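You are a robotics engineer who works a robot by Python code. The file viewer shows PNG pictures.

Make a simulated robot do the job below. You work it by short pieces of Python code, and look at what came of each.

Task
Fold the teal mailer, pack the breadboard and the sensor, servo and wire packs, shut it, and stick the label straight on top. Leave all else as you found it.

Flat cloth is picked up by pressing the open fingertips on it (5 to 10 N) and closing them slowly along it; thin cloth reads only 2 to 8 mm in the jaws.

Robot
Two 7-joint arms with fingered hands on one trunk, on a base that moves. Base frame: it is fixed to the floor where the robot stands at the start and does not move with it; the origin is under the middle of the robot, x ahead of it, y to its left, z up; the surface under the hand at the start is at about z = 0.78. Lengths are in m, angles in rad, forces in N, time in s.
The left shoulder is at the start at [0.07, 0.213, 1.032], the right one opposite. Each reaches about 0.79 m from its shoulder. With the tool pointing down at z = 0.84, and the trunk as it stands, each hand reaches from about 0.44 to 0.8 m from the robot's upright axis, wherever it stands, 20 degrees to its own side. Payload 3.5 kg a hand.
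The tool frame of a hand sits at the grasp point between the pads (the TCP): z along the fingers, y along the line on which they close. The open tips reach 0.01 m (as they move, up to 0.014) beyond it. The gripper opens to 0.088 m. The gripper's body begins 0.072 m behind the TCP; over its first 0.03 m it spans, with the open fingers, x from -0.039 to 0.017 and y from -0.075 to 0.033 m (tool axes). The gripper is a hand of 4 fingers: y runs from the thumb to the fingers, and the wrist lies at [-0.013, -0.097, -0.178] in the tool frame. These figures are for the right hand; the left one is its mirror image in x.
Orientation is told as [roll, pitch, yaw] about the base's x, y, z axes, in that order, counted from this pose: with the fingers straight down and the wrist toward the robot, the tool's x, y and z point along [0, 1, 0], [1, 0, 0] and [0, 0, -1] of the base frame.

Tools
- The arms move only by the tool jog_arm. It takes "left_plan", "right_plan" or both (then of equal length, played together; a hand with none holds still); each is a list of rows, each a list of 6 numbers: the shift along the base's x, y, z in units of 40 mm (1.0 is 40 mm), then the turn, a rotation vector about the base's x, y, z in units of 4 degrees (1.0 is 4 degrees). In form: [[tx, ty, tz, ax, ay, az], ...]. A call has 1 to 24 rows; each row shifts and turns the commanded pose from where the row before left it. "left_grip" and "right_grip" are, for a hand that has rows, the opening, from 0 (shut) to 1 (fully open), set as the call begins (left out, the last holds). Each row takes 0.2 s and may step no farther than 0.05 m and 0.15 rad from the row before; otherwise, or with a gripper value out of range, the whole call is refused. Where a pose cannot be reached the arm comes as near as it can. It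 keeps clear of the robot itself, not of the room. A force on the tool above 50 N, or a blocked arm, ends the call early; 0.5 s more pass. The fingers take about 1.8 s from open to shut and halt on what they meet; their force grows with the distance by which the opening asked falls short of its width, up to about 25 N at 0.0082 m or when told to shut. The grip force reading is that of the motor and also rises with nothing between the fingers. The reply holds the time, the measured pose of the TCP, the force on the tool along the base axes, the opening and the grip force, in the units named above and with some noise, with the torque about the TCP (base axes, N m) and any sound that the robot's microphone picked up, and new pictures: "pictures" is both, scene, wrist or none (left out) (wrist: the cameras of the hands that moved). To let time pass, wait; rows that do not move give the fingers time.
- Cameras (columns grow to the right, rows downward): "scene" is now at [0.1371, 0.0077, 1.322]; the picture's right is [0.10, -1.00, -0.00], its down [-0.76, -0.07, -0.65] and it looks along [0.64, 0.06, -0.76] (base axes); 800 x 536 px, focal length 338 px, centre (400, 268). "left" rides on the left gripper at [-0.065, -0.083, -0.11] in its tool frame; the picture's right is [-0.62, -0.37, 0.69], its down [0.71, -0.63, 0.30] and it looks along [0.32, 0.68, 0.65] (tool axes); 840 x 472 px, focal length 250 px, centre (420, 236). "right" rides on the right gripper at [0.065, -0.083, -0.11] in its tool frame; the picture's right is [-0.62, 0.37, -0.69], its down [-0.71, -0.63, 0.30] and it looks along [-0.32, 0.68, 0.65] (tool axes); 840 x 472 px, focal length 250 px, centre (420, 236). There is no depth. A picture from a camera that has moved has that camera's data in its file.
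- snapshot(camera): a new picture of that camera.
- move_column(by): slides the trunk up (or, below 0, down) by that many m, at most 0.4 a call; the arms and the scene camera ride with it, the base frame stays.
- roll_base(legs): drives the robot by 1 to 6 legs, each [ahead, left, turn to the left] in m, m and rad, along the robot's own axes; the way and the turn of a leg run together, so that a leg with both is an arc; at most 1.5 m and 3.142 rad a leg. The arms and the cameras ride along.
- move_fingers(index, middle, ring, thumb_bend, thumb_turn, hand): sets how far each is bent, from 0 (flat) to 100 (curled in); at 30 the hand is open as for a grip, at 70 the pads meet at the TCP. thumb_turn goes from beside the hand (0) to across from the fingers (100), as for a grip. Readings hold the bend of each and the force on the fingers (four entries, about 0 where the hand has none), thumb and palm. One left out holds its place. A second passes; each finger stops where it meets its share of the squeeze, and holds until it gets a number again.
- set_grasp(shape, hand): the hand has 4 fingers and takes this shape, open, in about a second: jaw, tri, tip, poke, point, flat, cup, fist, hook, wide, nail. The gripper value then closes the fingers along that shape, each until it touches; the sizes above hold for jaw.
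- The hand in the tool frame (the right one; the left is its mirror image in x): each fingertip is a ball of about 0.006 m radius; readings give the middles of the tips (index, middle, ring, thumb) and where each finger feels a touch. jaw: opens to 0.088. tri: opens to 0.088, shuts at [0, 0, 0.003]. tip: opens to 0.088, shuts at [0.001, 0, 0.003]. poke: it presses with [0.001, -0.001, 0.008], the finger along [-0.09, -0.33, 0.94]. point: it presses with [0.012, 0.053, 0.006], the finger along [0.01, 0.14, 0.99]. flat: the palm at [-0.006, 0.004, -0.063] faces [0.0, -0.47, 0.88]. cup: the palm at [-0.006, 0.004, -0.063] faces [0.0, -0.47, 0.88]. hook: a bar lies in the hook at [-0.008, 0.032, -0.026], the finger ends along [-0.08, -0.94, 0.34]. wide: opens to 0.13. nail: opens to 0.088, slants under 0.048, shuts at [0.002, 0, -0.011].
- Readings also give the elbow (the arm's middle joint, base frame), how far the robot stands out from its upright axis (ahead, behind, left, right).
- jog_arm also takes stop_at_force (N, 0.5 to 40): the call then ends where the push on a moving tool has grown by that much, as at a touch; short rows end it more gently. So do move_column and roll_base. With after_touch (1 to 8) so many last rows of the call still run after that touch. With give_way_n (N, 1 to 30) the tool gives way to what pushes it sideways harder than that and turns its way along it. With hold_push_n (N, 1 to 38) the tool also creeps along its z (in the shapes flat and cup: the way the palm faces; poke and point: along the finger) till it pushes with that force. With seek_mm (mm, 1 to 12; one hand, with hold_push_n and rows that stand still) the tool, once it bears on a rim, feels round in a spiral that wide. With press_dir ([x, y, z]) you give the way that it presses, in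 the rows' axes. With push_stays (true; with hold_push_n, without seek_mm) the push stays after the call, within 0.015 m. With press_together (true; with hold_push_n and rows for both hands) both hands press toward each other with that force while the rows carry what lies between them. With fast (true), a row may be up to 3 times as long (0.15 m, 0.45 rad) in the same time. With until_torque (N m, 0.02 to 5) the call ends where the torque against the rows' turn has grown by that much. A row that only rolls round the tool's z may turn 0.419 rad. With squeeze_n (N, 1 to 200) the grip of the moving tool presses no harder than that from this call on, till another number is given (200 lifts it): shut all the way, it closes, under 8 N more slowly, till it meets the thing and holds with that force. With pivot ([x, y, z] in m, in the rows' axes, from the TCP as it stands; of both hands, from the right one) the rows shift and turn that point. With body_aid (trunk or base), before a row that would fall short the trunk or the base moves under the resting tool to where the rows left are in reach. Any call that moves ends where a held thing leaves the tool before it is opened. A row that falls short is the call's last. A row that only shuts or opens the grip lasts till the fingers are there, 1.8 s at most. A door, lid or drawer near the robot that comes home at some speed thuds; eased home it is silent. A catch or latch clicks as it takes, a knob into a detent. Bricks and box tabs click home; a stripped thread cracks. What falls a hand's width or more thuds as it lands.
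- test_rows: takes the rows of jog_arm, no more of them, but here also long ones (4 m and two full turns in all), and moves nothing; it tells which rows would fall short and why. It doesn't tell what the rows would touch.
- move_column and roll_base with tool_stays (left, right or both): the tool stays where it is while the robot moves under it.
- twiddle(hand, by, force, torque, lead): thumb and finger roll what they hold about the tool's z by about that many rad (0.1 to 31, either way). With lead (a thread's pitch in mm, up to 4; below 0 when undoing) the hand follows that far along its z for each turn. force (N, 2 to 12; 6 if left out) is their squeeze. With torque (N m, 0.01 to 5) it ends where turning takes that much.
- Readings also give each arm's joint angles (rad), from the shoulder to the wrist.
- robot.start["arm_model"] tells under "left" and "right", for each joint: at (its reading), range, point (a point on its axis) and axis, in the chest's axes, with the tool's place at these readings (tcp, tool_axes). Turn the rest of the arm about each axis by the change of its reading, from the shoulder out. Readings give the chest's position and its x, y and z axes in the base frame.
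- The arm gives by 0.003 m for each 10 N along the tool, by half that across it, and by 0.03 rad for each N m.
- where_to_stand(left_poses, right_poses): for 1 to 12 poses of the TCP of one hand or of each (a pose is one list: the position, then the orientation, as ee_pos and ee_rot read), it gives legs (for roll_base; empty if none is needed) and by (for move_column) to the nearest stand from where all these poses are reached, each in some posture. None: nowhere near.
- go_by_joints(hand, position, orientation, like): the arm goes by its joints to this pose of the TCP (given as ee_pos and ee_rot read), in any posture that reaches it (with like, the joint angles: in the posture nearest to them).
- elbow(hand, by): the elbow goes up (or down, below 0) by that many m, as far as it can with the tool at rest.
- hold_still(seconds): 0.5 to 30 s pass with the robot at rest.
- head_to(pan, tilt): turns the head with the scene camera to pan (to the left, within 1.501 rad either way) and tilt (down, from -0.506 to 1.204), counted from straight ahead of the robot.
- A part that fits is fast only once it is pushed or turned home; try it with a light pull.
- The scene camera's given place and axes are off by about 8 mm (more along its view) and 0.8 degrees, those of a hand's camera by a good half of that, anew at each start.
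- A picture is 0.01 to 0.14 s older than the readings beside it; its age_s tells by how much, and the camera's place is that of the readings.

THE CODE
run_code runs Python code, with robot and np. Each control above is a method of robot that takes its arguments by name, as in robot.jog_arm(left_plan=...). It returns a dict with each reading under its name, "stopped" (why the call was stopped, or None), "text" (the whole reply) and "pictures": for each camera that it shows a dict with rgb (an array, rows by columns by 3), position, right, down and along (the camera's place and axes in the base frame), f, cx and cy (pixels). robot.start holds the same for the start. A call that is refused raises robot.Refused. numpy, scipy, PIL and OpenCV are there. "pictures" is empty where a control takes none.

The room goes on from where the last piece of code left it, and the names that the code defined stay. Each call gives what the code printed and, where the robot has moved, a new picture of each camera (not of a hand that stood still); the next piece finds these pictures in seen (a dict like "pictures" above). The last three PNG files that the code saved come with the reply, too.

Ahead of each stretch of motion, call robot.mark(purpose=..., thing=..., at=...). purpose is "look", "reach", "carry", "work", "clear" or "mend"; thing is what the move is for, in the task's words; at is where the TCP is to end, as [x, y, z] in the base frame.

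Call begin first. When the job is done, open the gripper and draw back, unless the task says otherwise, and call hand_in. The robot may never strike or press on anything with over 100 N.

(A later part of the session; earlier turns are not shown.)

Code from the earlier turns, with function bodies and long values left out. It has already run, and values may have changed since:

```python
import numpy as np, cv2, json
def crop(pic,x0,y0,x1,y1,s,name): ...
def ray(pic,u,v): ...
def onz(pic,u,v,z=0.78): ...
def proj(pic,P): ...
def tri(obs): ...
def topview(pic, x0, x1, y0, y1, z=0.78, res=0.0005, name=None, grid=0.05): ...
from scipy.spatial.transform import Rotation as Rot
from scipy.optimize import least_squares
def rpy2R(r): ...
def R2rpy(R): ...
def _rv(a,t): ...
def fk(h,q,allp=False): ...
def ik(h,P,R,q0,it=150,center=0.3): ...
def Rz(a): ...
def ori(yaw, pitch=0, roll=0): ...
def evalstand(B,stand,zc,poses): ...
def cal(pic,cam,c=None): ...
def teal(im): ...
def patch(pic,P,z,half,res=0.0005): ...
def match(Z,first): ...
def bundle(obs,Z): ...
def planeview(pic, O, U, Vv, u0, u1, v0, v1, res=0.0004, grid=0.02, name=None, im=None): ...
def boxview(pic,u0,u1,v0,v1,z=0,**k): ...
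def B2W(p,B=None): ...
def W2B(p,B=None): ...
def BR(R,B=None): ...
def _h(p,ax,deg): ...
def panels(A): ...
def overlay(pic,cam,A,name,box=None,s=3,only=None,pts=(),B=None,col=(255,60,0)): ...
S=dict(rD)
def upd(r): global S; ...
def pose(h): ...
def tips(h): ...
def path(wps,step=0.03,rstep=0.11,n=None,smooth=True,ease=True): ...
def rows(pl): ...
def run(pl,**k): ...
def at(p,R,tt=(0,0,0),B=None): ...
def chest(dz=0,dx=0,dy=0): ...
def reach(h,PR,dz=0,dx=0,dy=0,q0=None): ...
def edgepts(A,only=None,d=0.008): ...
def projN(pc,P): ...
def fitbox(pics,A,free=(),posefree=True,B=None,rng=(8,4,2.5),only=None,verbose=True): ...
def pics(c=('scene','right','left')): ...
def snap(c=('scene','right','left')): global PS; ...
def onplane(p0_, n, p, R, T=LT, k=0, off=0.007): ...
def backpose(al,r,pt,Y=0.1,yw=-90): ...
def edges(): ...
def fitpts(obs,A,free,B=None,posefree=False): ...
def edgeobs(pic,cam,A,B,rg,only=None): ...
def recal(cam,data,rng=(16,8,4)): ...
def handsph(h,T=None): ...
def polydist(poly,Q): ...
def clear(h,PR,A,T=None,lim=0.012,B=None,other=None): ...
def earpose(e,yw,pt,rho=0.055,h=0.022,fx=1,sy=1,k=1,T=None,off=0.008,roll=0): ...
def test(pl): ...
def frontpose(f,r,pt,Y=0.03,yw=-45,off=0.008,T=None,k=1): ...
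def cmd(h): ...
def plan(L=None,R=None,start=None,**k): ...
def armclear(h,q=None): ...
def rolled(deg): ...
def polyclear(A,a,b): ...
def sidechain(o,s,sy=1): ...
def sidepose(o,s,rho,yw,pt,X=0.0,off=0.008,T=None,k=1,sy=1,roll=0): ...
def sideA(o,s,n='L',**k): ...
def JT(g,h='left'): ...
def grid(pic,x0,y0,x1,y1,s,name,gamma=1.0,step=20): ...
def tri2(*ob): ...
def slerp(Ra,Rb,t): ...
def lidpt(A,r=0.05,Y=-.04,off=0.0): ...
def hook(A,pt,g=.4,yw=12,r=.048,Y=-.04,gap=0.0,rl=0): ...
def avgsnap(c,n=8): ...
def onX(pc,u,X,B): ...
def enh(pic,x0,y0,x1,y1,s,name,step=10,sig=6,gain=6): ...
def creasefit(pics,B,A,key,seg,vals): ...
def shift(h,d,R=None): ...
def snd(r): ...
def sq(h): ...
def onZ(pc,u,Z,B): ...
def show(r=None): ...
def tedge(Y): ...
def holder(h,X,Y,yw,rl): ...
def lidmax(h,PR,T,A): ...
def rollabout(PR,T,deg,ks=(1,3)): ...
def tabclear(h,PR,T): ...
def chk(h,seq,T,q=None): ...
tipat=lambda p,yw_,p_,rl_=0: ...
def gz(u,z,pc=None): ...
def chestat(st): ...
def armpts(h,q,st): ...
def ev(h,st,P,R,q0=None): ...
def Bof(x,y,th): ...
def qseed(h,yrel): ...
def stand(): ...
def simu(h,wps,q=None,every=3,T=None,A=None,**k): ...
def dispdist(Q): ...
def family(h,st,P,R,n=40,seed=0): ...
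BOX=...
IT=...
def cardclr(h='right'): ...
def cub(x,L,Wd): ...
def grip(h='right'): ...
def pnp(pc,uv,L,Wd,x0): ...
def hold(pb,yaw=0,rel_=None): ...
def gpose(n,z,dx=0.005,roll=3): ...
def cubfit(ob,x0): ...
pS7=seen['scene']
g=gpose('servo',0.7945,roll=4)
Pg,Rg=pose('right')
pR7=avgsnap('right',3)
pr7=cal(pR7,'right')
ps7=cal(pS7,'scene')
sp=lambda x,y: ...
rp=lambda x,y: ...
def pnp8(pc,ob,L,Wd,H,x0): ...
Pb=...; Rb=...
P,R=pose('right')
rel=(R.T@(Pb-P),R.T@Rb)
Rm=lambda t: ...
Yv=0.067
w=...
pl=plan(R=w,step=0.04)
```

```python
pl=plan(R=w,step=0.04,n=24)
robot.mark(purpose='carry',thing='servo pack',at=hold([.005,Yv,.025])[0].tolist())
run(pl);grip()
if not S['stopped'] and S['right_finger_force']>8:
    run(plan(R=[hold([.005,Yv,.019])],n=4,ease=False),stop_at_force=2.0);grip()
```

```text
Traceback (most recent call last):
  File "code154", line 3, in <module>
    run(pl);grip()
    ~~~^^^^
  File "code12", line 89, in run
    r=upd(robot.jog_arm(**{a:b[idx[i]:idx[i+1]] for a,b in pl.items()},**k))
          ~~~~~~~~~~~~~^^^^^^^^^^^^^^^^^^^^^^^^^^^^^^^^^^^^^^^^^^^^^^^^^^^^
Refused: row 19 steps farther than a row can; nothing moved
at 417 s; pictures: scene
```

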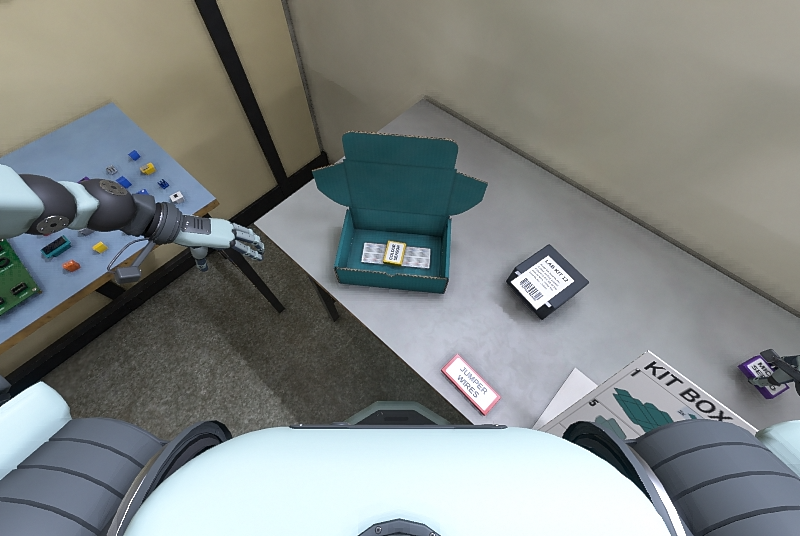

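```python
pl=plan(R=w,step=0.036);rw=pl['right_plan'];print(len(rw),max(np.linalg.norm(r[:3]) for r in rw)*.04)
k=len(rw)-6
run({'right_plan':rw[:k]})
if not S['stopped']: run({'right_plan':rw[k:]});grip()
if not S['stopped'] and S['right_finger_force']>8:
    run(plan(R=[hold([.005,Yv,.019])],n=4,ease=False),stop_at_force=2.0);grip()
```

```text
29 0.043985417947315225
t 425.1 stopped: None
  left B [-0.135   0.2905  0.1759] F [ 0.6 -0.3  0. ] w 0.0814 ff [0.0, 0.1, 0.0, 0.0, 0.0, 0.0] q [ 2.42  0.77 -0.15  1.88 -0.18 -0.55 -1.82]
  right B [-0.0084 -0.0346  0.1196] F [0.  0.2 0.2] w 0.0512 ff [0.1, 7.4, 1.2, 0.1, 8.7, 0.0] q [ 1.98 -0.08  0.58  1.78  0.57  0.4   0.24]
t 427.0 stopped: None
  left B [-0.1351  0.2908  0.1759] F [ 0.1 -0.6 -0.7] w 0.0814 ff [0.0, 0.0, 0.1, 0.0, 0.0, 0.0] q [ 2.42  0.77 -0.14  1.88 -0.18 -0.55 -1.82]
  right B [0.0038 0.073  0.0335] F [ 0.2 -0.7  0. ] w 0.0512 ff [0.1, 7.6, 1.2, 0.0, 8.8, 0.1] q [ 1.52 -0.27  0.77  1.14  0.73  0.38 -0.  ]
gf 12.0 [42.0, 48.0, 48.0, 52.0, 100.0] tips z [0.81   0.8112 0.8142 0.8142] offs [None, [0.0007, -0.0031, -0.0002], [-0.0003, -0.0043, 0.0004], [-0.0005, 0.0057, 0.0007]]
t 428.5 stopped: stopped in row 4 (right hand): the force on the tool changed by as much as was asked; the commanded pose now lies on the row's line, as far along as the tool got
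  left B [-0.1346  0.2908  0.1757] F [ 0.5  0.2 -0.3] w 0.0814 ff [0.1, 0.1, 0.1, 0.1, 0.1, 0.0] q [ 2.42  0.77 -0.14  1.88 -0.18 -0.55 -1.82]
  right B [0.0046 0.0726 0.0239] F [ 0.2 -0.  -0.5] w 0.0508 ff [0.2, 7.8, 1.3, 0.1, 9.3, 0.0] q [ 1.49 -0.28  0.75  1.1   0.71  0.36 -0.02]
gf 12.2 [42.0, 48.0, 49.0, 52.0, 100.0] tips z [0.8003 0.8012 0.8044 0.8043] offs [None, [0.0017, -0.0026, -0.0004], [0.0001, -0.0037, -0.0002], [-0.0018, 0.0046, 0.0004]]
at 429 s; pictures: scene, right
```

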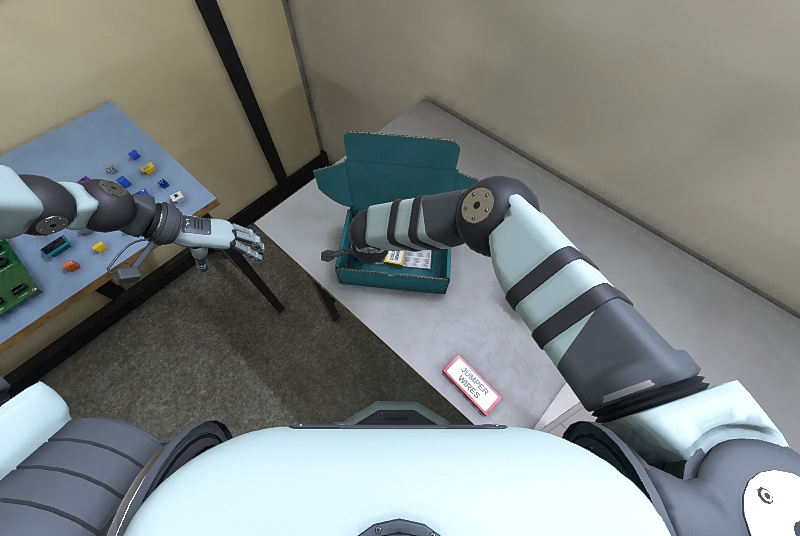

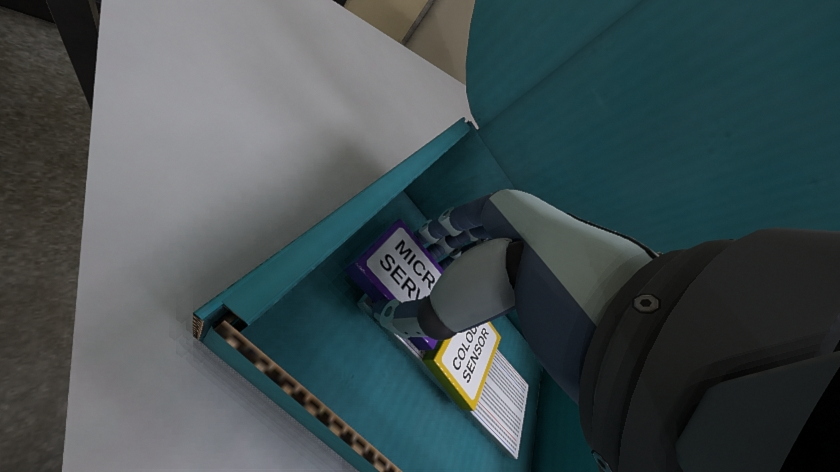

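```python
robot.mark(purpose='clear',thing='servo pack',at=B2W([0.0,0.06,0.11]).tolist())
run({'right_plan':[[0]*6]},right_grip=0.80)
pS8=avgsnap('scene',4);ps8=cal(pS8,'scene');grid(pS8,432,345,512,425,11,'a.png',step=10)
```

```text
t 430.7 stopped: None left_mean force: [-0.01, 0.22, -0.23] right_mean force: [0.07, 0.18, 0.06]
  left B [-0.135   0.2907  0.1759] F [0.3 0.3 0.4] w 0.0814 ff [0.1, 0.0, 0.0, 0.1, 0.1, 0.1] q [ 2.42  0.77 -0.14  1.88 -0.18 -0.55 -1.82]
  right B [0.0044 0.0725 0.0242] F [-0.3  0.7 -0.9] w 0.0742 ff [0.1, 0.0, 0.1, 0.0, 0.1, 0.0] q [ 1.49 -0.28  0.75  1.1   0.71  0.36 -0.02]
at 432 s; pictures: scene, right, a.png
```

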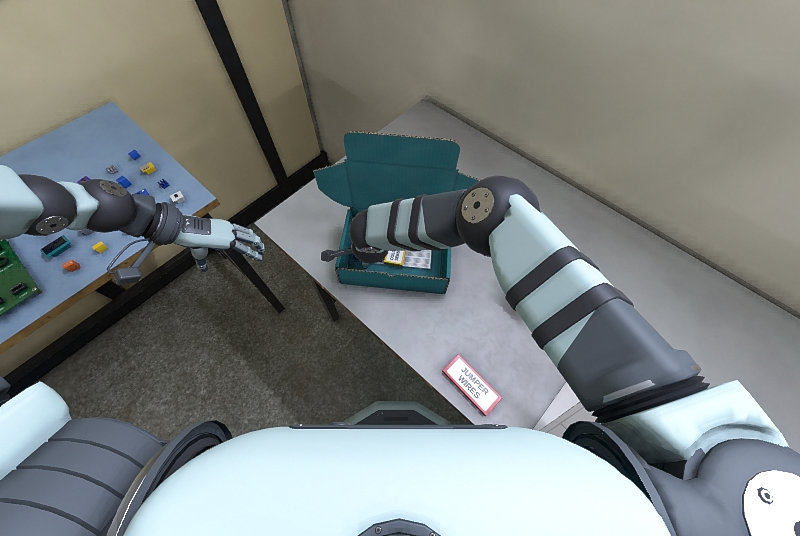

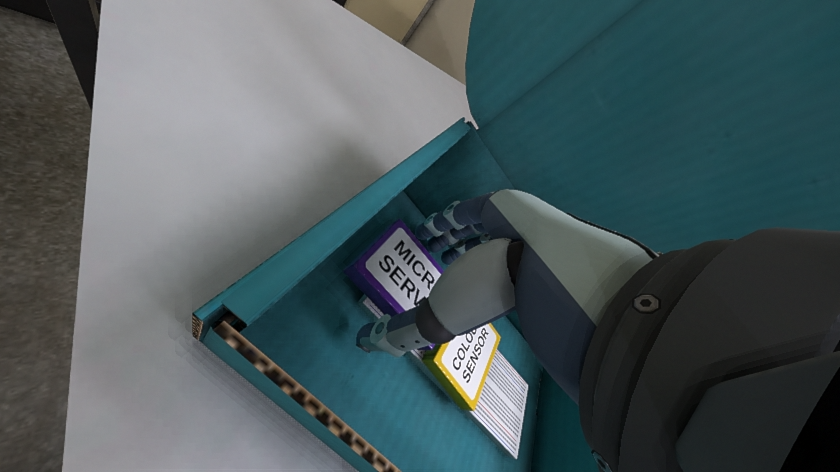

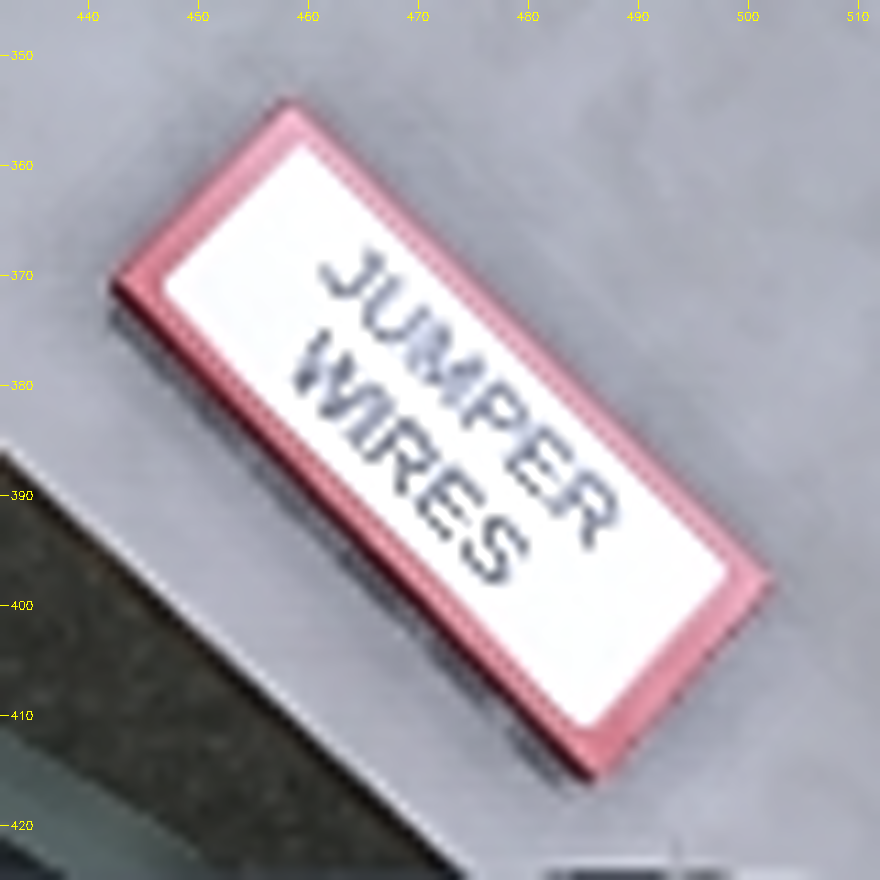

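```python
sp=lambda x,y:(432+x/11,345+y/11)
cw=np.array([gz(sp(*u),.792,ps8) for u in [(292,95),(777,580),(598,778),(112,277)]]);print(cw,cw.mean(0))
d=(cw[0]-cw[1]+cw[3]-cw[2])/2;yw=np.degrees(np.arctan2(d[1],d[0]))-90;print(yw,np.linalg.norm(d),np.linalg.norm(cw[0]-cw[3]))
IT['wires']=(cw.mean(0)[:2],yw+180)
P,R=pose('right');Rs=gpose('wires',0,roll=4)[1]
w=[(B2W([.003,.07,.065]),R),(B2W([-.008,.055,.115]),slerp(R,Rs,.04)),(B2W([-.075,-.03,.125]),slerp(R,Rs,.35)),(np.array([0.505,-0.06,0.875]),slerp(R,Rs,.85)),gpose('wires',0.835,roll=4)]
pl=plan(R=w,step=0.035,rstep=.135)
q=simu('right',[(P,R)]+w+[gpose('wires',.7935,roll=4)],T=JT(.8,'right'),step=.035,rstep=.135,every=2);test(pl);test(plan(R=w+[gpose('wires',.7935,roll=4)],step=0.035,rstep=.135))
```

```text
[[ 0.51  -0.06   0.792]
 [ 0.493 -0.178  0.792]
 [ 0.444 -0.17   0.792]
 [ 0.46  -0.053  0.792]] [ 0.4768 -0.1153  0.792 ]
-7.993521493639804 0.11865285500147058 0.05048762224545734
0 [0.572 0.252 0.807] m0.31 card 0.163 hand-card 0.400 disp 0.262 body 0.15 el [ 0.57 -0.05  1.14] [ 1.26 -0.09  1.24  1.06  0.81  0.66 -0.49] tip1/base:12
2 [0.572 0.247 0.857] m0.42 card 0.141 hand-card 0.400 disp 0.274 body 0.16 el [ 0.59 -0.07  1.13] [ 1.2   0.02  1.58  1.22  0.99  0.86 -0.64] 
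4 [0.57  0.219 0.9  ] m0.47 card 0.160 hand-card 0.367 disp 0.268 body 0.18 el [ 0.63 -0.09  1.2 ] [ 1.46  0.14  1.35  1.52  0.99  0.64 -0.46] 
6 [0.567 0.181 0.906] m0.66 card 0.144 hand-card 0.319 disp 0.236 body 0.19 el [ 0.66 -0.14  1.21] [ 1.5   0.33  1.29  1.74  0.81  0.56 -0.75] 
8 [0.563 0.138 0.908] m0.62 card 0.133 hand-card 0.273 disp 0.198 body 0.19 el [ 0.68 -0.19  1.22] [ 1.53  0.51  1.24  1.89  0.65  0.43 -1.06] 
10 [0.557 0.098 0.907] m0.54 card 0.129 hand-card 0.236 disp 0.169 body 0.19 el [ 0.68 -0.23  1.22] [ 1.54  0.65  1.19  1.97  0.56  0.26 -1.36] 
12 [0.547 0.057 0.903] m0.49 card 0.117 hand-card 0.206 disp 0.148 body 0.19 el [ 0.69 -0.26  1.23] [ 1.56  0.75  1.14  2.02  0.53  0.09 -1.63] 
14 [0.534 0.016 0.895] m0.46 card 0.104 hand-card 0.163 disp 0.138 body 0.19 el [ 0.69 -0.28  1.23] [ 1.57  0.81  1.09  2.06  0.56 -0.06 -1.89] 
16 [ 0.518 -0.026  0.885] m0.43 card 0.091 hand-card 0.122 disp 0.134 body 0.18 el [ 0.68 -0.29  1.23] [ 1.56  0.85  1.06  2.08  0.62 -0.18 -2.15] 
18 [ 0.501 -0.07   0.872] m0.39 card 0.075 hand-card 0.086 disp 0.133 body 0.15 el [ 0.68 -0.29  1.22] [ 1.54  0.87  1.03  2.12  0.71 -0.24 -2.41] 
20 [ 0.477 -0.119  0.84 ] m0.36 card 0.059 hand-card 0.053 disp 0.137 body 0.12 el [ 0.69 -0.27  1.22] [ 1.58  0.79  0.79  2.15  0.64 -0.22 -2.64] 
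22 [ 0.476 -0.12   0.794] m0.42 card 0.085 hand-card 0.056 disp 0.107 body 0.12 el [ 0.68 -0.18  1.24] [ 1.66  0.44  0.34  2.02  0.13 -0.25 -2.58] 
21 rows: ok
22 rows: ok
at 434 s; pictures: scene
```

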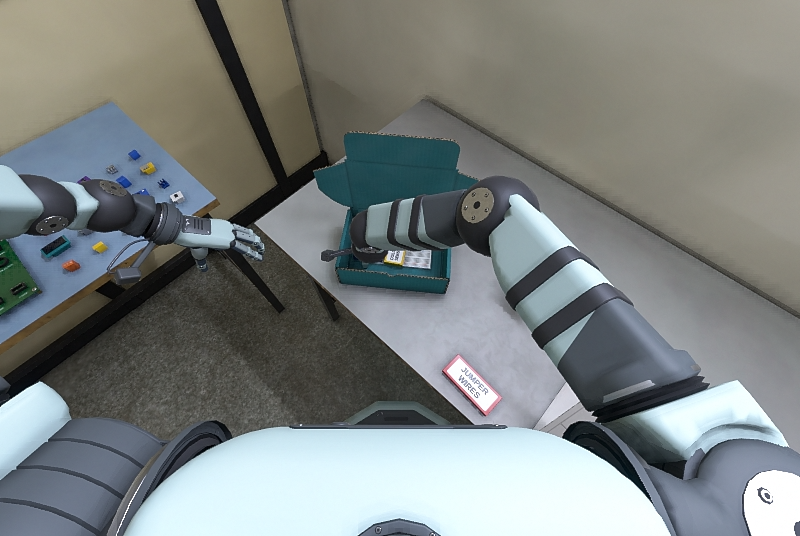

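```python
robot.mark(purpose='reach',thing='wire pack',at=gpose('wires',.7935,roll=4)[0].tolist())
run(pl);print(S['right_elbow'],cardclr())
pR9=avgsnap('right',3);pr9=cal(pR9,'right')
overlay(pR9,'right',None,'a.png',box=(250,180,520,440),s=4,pts=cub(np.r_[IT['wires'][0],.792,np.radians(172),.012],.119,.050))
```

```text
t 438.7 stopped: None
  left B [-0.1349  0.2905  0.1759] F [-0.  -0.4 -0.5] w 0.0814 ff [0.0, 0.1, 0.1, 0.0, 0.0, 0.0] q [ 2.41  0.78 -0.14  1.88 -0.18 -0.55 -1.82]
  right B [-0.2771 -0.1885  0.0512] F [ 0.3 -0.9 -0.1] w 0.071 ff [0.0, 0.0, 0.0, 0.0, 0.0, 0.0] q [ 1.85  0.28  0.14  2.14 -0.11 -0.26 -2.47]
[0.6569, -0.1496, 1.2913] 0.109
at 439 s; pictures: scene, right, a.png
```

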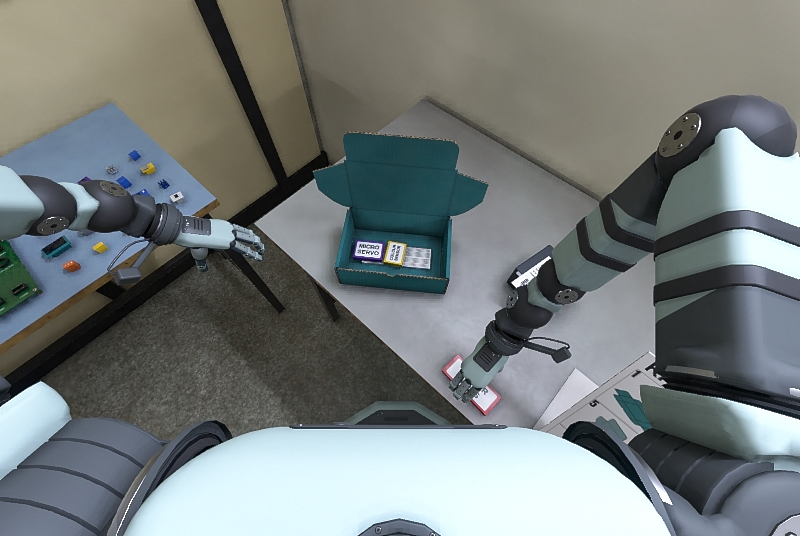

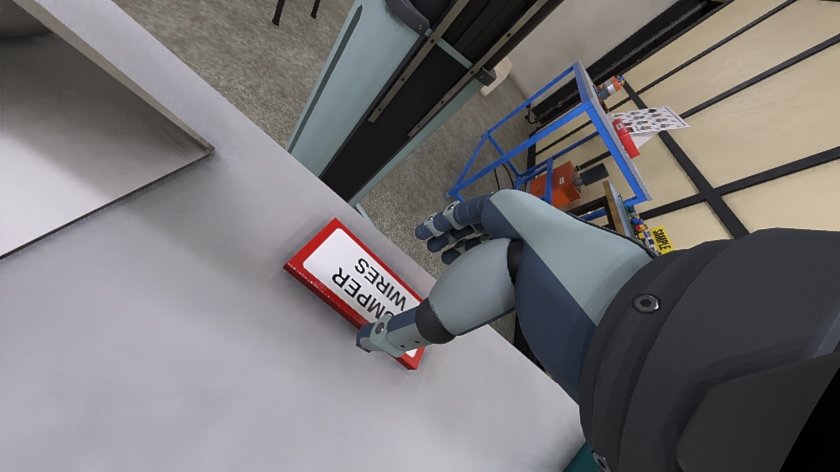

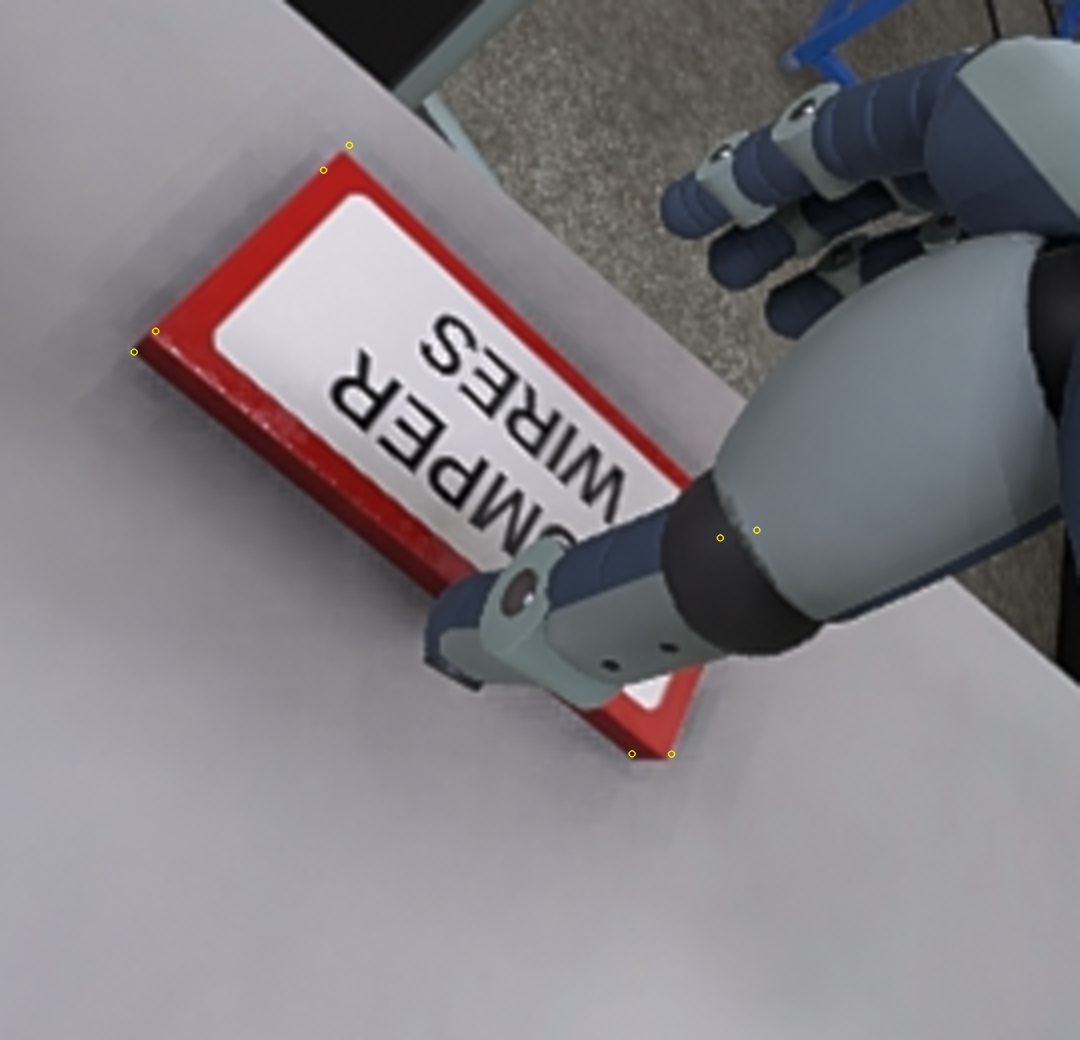

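```python
IT['wires']=(IT['wires'][0]+[.0008,0],172)
g=gpose('wires',0.7932,roll=4,dx=.004)
run(plan(R=[g],step=0.015));print(pose('right')[0],tips('right')[:,2].round(4))
run({'right_plan':[[0]*6]},right_grip=0,squeeze_n=12);grip()
Pg,Rg=pose('right')
```

```text
t 442.6 stopped: None
  left B [-0.135   0.2905  0.1759] F [-0.3  0.3  0.1] w 0.0814 ff [0.0, 0.1, 0.0, 0.1, 0.1, 0.1] q [ 2.41  0.78 -0.14  1.88 -0.18 -0.55 -1.82]
  right B [-0.2771 -0.1865  0.0114] F [-0.2  0.6 -1. ] w 0.071 ff [0.0, 0.0, 0.1, 0.0, 0.0, 0.0] q [ 1.71  0.26  0.15  2.03 -0.14 -0.24 -2.5 ]
[ 0.4766 -0.1188  0.7942] [0.7898 0.791  0.7928 0.7917]
t 444.2 stopped: None left_mean force: [0.18, -0.08, -0.06] right_mean force: [-0.06, 0.06, 0.1]
  left B [-0.135   0.2905  0.1759] F [-0.3 -0.4  0.2] w 0.0814 ff [0.0, 0.1, 0.0, 0.0, 0.0, 0.0] q [ 2.41  0.78 -0.14  1.88 -0.18 -0.55 -1.82]
  right B [-0.2772 -0.1865  0.0117] F [ 0.7  0.6 -0.5] w 0.0484 ff [0.9, 0.0, 0.1, 0.0, 0.8, 0.0] q [ 1.71  0.26  0.15  2.03 -0.14 -0.24 -2.5 ]
gf 4.4 [51.0, 50.0, 51.0, 45.0, 99.0] tips z [0.7912 0.7903 0.7932 0.7916] offs [[0.0016, -0.0051, 0.0005], None, None, [-0.0003, 0.006, -0.0001]]
at 444 s; pictures: scene, right
```

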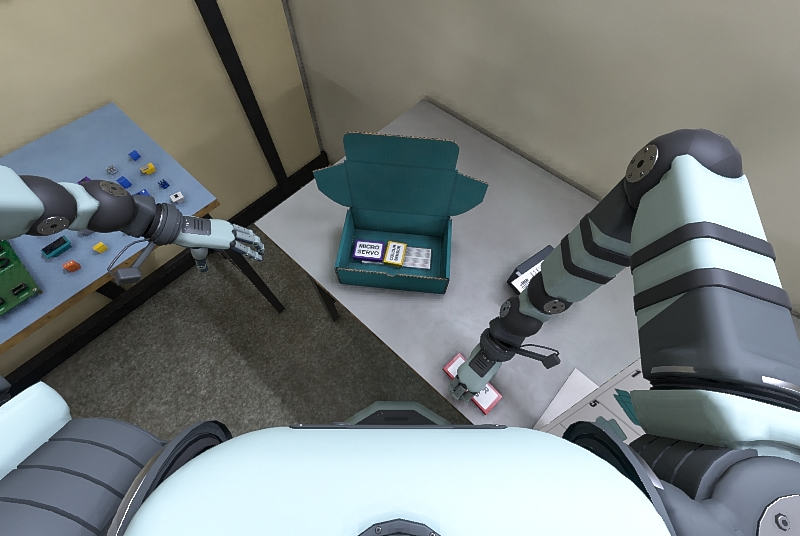

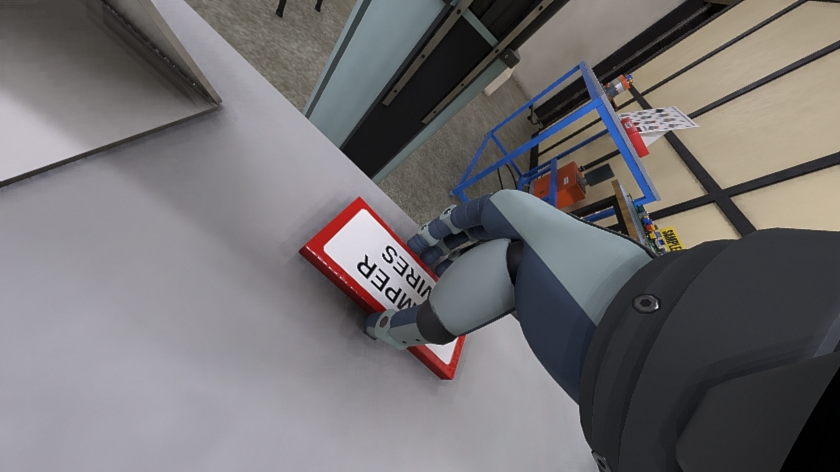

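```python
upd(robot.hold_still(seconds=0.5));show();grip()
```

```text
t 446.8 stopped: None left_mean force: [-0.55, 0.08, 0.3] right_mean force: [-0.96, -0.05, 1.82]
  left B [-0.135   0.2906  0.1759] F [ 0.3 -0.3  0.2] w 0.0814 ff [0.1, 0.1, 0.0, 0.0, 0.1, 0.0] q [ 2.41  0.78 -0.14  1.88 -0.18 -0.55 -1.82]
  right B [-0.2782 -0.1867  0.0125] F [-0.5  0.9  1. ] w 0.0422 ff [7.3, 3.7, 1.0, 0.1, 11.3, 0.0] q [ 1.71  0.26  0.15  2.03 -0.14 -0.24 -2.5 ]
gf 11.9 [52.0, 52.0, 53.0, 49.0, 100.0] tips z [0.7923 0.7926 0.7931 0.7922] offs [[0.0002, -0.0024, 0.0004], [0.0004, -0.0045, 0.0011], [0.0001, -0.0039, 0.0016], [-0.0004, 0.0038, 0.0009]]
at 447 s; pictures: scene, right
```

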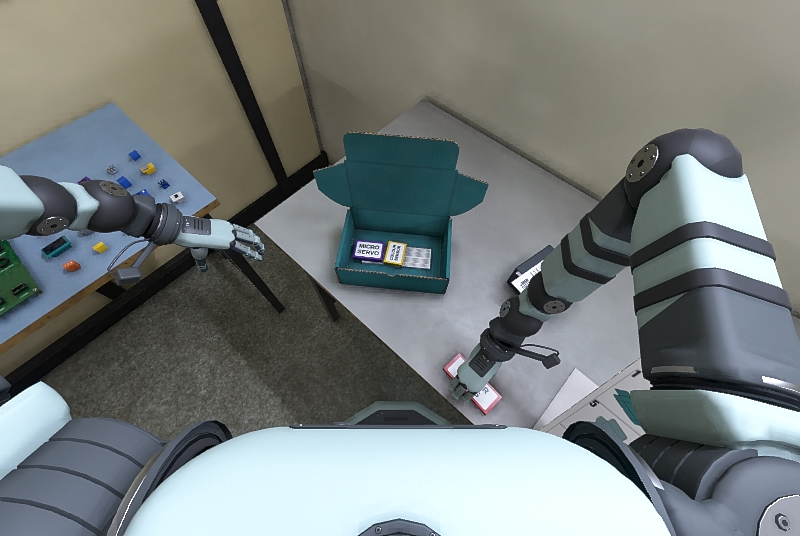

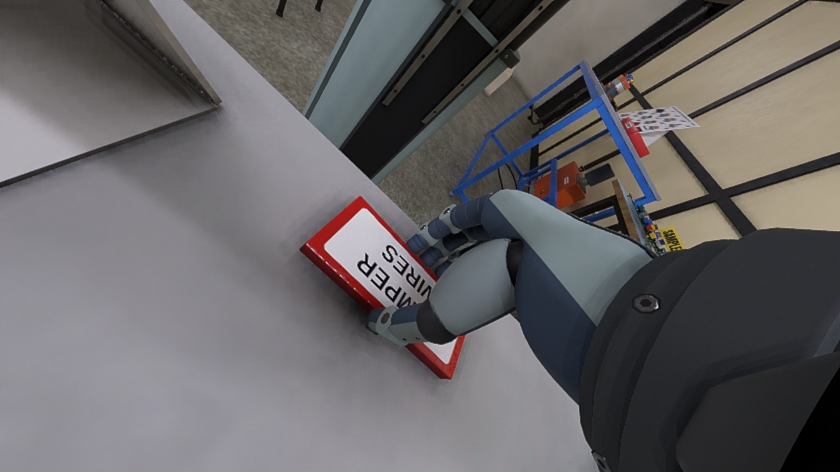

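```python
robot.mark(purpose='carry',thing='wire pack',at=B2W([0.005,-0.063,0.024]).tolist())
run({'right_plan':[[0,0,z/.04,0,0,0] for z in [0.002,.005,.008,.008]]});grip()
pR10=avgsnap('right',3);pr10=cal(pR10,'right');grid(pR10,290,185,480,395,5,'a.png',step=10,gamma=.8)
```

```text
t 449.0 stopped: None
  left B [-0.1351  0.2904  0.1759] F [0.4 0.3 0.4] w 0.0814 ff [0.0, 0.1, 0.0, 0.0, 0.0, 0.0] q [ 2.41  0.78 -0.14  1.88 -0.18 -0.55 -1.82]
  right B [-0.2798 -0.1861  0.032 ] F [-0.5 -0.6  0.1] w 0.0343 ff [6.4, 3.5, 0.6, 0.1, 12.0, 0.0] q [ 1.78  0.26  0.14  2.1  -0.13 -0.24 -2.49]
gf 11.6 [55.0, 55.0, 55.0, 52.0, 100.0] tips z [0.8122 0.8116 0.8132 0.8119] offs [[-0.0008, -0.0037, 0.0009], [0.0007, -0.0036, 0.0012], [0.0001, -0.0039, 0.0002], [-0.0043, -0.0022, 0.0064]]
at 450 s; pictures: scene, right, a.png
```

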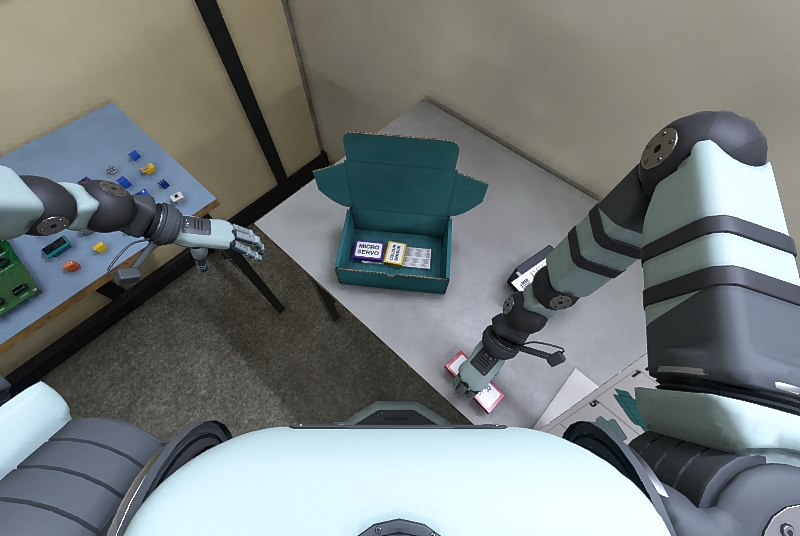

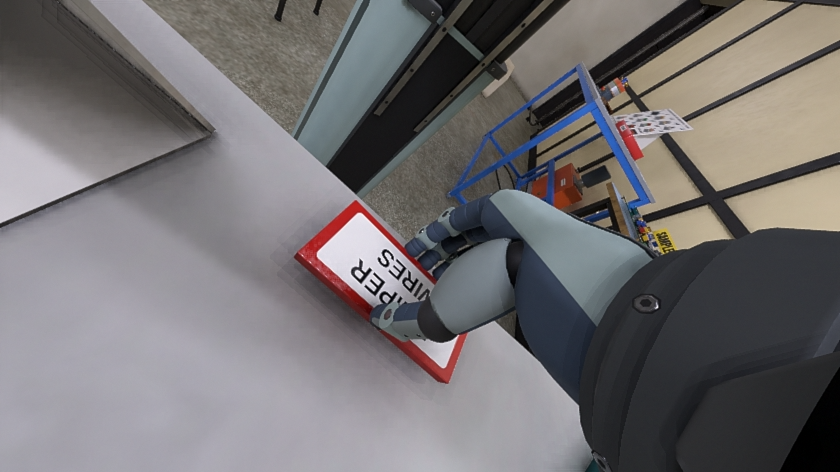

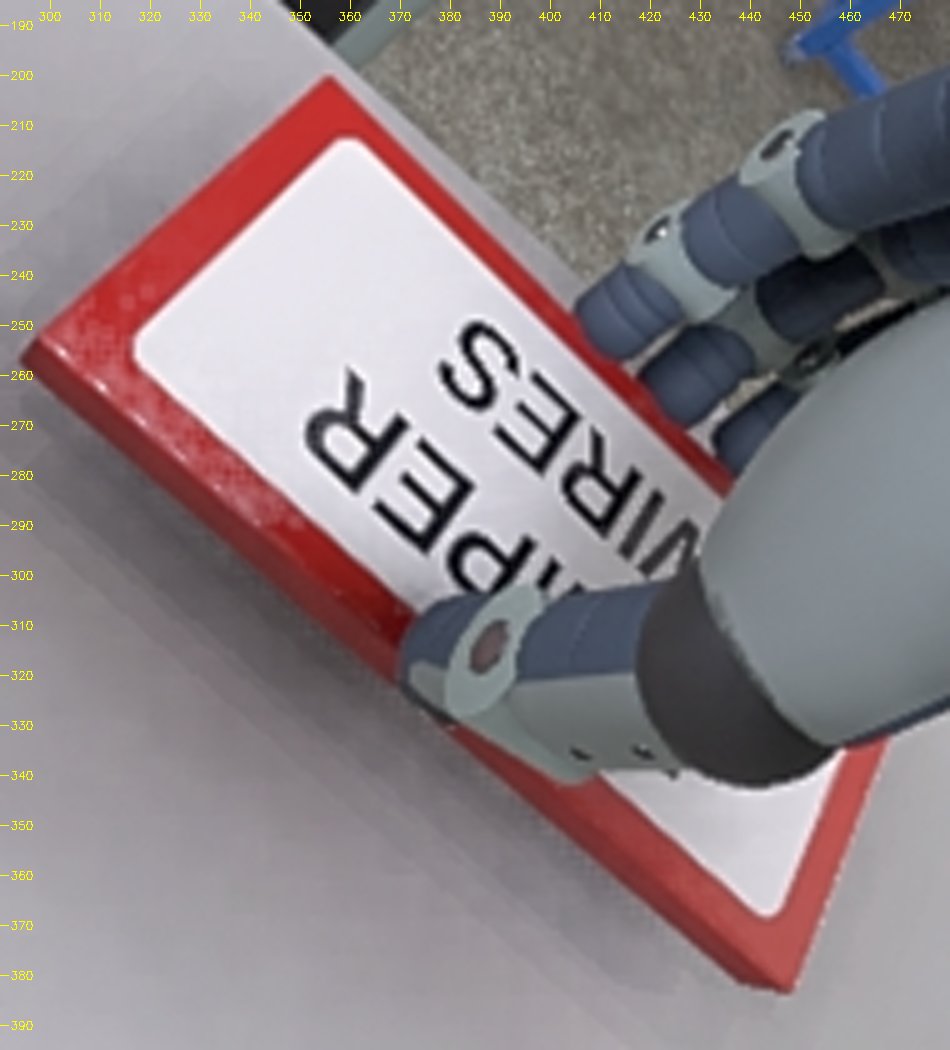

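```python
robot.mark(purpose='mend',thing='wire pack',at=(Pg+[0,0,-.003]).tolist())
P,R=pose('right')
run(plan(R=[(np.r_[P[:2],0.797],R)],n=4,ease=False),stop_at_force=2.0);grip()
run({'right_plan':[[0]*6]},right_grip=0.74)
P,R=pose('right')
run(plan(R=[(np.r_[P[:2],0.789],R)],n=4,ease=False),stop_at_force=2.0);grip();print(pose('right')[0])
pR10=avgsnap('right',3);pr10=cal(pR10,'right');grid(pR10,290,185,480,395,5,'a.png',step=10,gamma=.8)
```

```text
t 451.6 stopped: stopped in row 4 (right hand): the force on the tool changed by as much as was asked; the commanded pose now lies on the row's line, as far along as the tool got
  left B [-0.1349  0.2905  0.1758] F [ 0.   0.2 -0.2] w 0.0814 ff [0.1, 0.0, 0.0, 0.0, 0.0, 0.1] q [ 2.41  0.78 -0.14  1.88 -0.18 -0.55 -1.82]
  right B [-0.2782 -0.1853  0.0164] F [ 0.4 -0.3  1.6] w 0.0342 ff [6.7, 3.3, 0.5, 0.0, 12.6, 0.1] q [ 1.73  0.25  0.15  2.04 -0.14 -0.24 -2.49]
gf 12.1 [55.0, 55.0, 56.0, 52.0, 100.0] tips z [0.7965 0.7946 0.7975 0.7964] offs [[-0.0004, -0.0031, 0.0016], [0.0011, -0.0044, 0.0001], [-0.0011, -0.0052, 0.0017], [-0.0045, -0.0017, 0.0049]]
t 453.4 stopped: None left_mean force: [-0.08, 0.09, 0.17] right_mean force: [-0.39, 0.18, 0.81]
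  left B [-0.1351  0.2905  0.176 ] F [ 0.   0.6 -1.1] w 0.0814 ff [0.0, 0.0, 0.0, 0.1, 0.0, 0.0] q [ 2.41  0.78 -0.14  1.88 -0.18 -0.55 -1.82]
  right B [-0.2783 -0.1855  0.016 ] F [ 0.8  0.3 -0.2] w 0.0659 ff [0.1, 0.0, 0.1, 0.0, 0.0, 0.1] q [ 1.72  0.26  0.15  2.04 -0.14 -0.24 -2.49]
t 455.0 stopped: stopped in row 4 (right hand): the force on the tool changed by as much as was asked; the commanded pose now lies on the row's line, as far along as the tool got
  left B [-0.1349  0.2905  0.1758] F [0.2 0.7 0.3] w 0.0814 ff [0.0, 0.0, 0.1, 0.0, 0.0, 0.0] q [ 2.41  0.78 -0.14  1.88 -0.18 -0.55 -1.82]
  right B [-0.2784 -0.1868  0.007 ] F [ 0.8 -0.5  1.3] w 0.0658 ff [0.1, 1.4, 0.0, 0.0, 0.0, 0.1] q [ 1.7   0.25  0.15  2.01 -0.15 -0.25 -2.5 ]
gf 0.1 [40.0, 41.0, 41.0, 40.0, 99.0] tips z [0.786  0.7873 0.7889 0.7876] offs [None, [-0.0033, 0.0007, 0.0086], None, None]
[ 0.4757 -0.1198  0.7898]
at 456 s; pictures: scene, right, a.png
```

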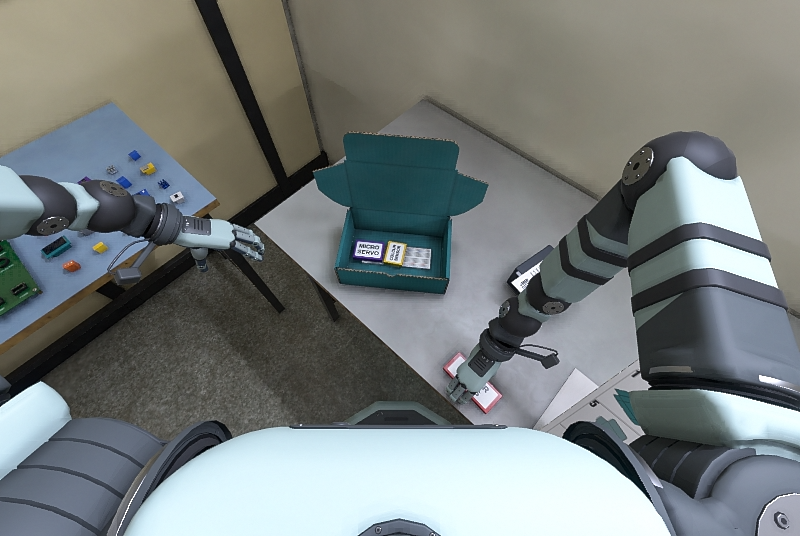

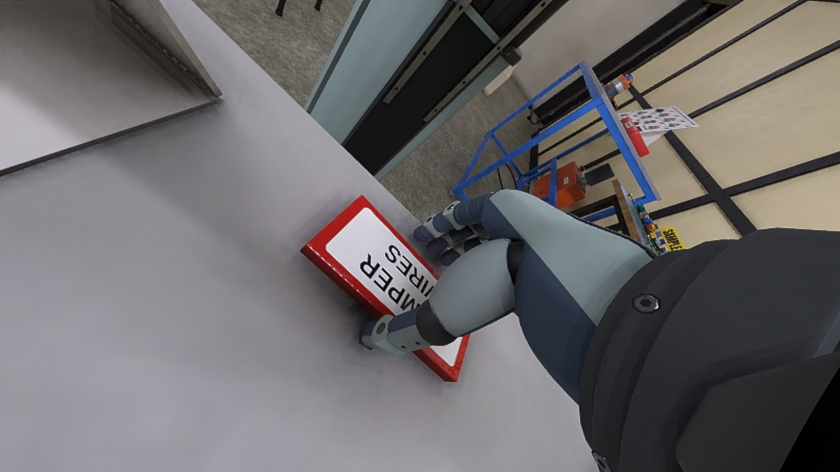

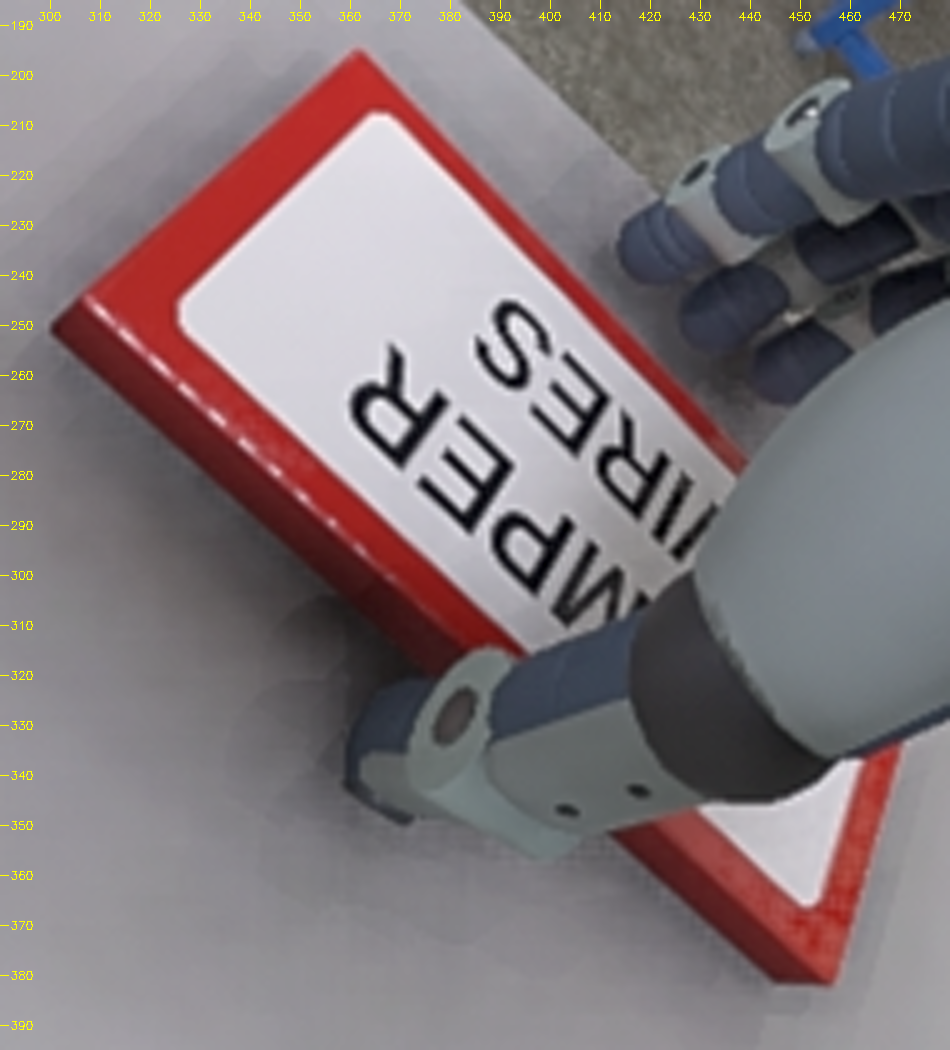

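```python
Pg,Rg=pose('right')
run({'right_plan':[[0]*6]},right_grip=0,squeeze_n=9);grip()
robot.mark(purpose='carry',thing='wire pack',at=B2W([0.005,-0.063,0.022]).tolist())
run({'right_plan':[[0,0,z/.04,0,0,0] for z in [0,0,0,0.002,.005,.008,.008]]});grip()
pR10=avgsnap('right',3);pr10=cal(pR10,'right');grid(pR10,290,185,480,395,5,'a.png',step=10,gamma=.8)
```

```text
t 459.1 stopped: None left_mean force: [-0.04, -0.18, -0.05] right_mean force: [-0.1, 0.04, 1.52]
  left B [-0.135   0.2906  0.176 ] F [ 0.4 -0.4 -0.3] w 0.0814 ff [0.0, 0.1, 0.0, 0.1, 0.0, 0.1] q [ 2.41  0.78 -0.14  1.88 -0.18 -0.55 -1.82]
  right B [-0.2787 -0.1866  0.0071] F [-0.9  0.3  2.1] w 0.0471 ff [0.3, 3.1, 0.0, 0.0, 1.2, 0.0] q [ 1.7   0.25  0.15  2.01 -0.15 -0.25 -2.5 ]
gf 5.1 [50.0, 51.0, 50.0, 47.0, 99.0] tips z [0.7863 0.787  0.7887 0.7878] offs [[-0.0005, -0.0055, -0.0008], [-0.0022, -0.0027, 0.0052], None, [0.0004, 0.0054, 0.0004]]
t 461.0 stopped: None
  left B [-0.135   0.2905  0.176 ] F [0.  0.  0.7] w 0.0814 ff [0.1, 0.0, 0.0, 0.1, 0.0, 0.1] q [ 2.41  0.78 -0.14  1.88 -0.18 -0.55 -1.82]
  right B [-0.2783 -0.187   0.031 ] F [-0.1  0.2 -0.4] w 0.0441 ff [5.0, 2.6, 0.7, 0.1, 8.5, 0.2] q [ 1.78  0.26  0.14  2.09 -0.14 -0.25 -2.48]
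gf 9.2 [51.0, 51.0, 51.0, 49.0, 100.0] tips z [0.8111 0.8109 0.8125 0.8106] offs [[0.0003, -0.0048, -0.0006], [-0.0007, -0.0031, 0.0002], [0.0004, -0.0053, 0.0], [0.0004, 0.0036, -0.0011]]
at 462 s; pictures: scene, right, a.png
```

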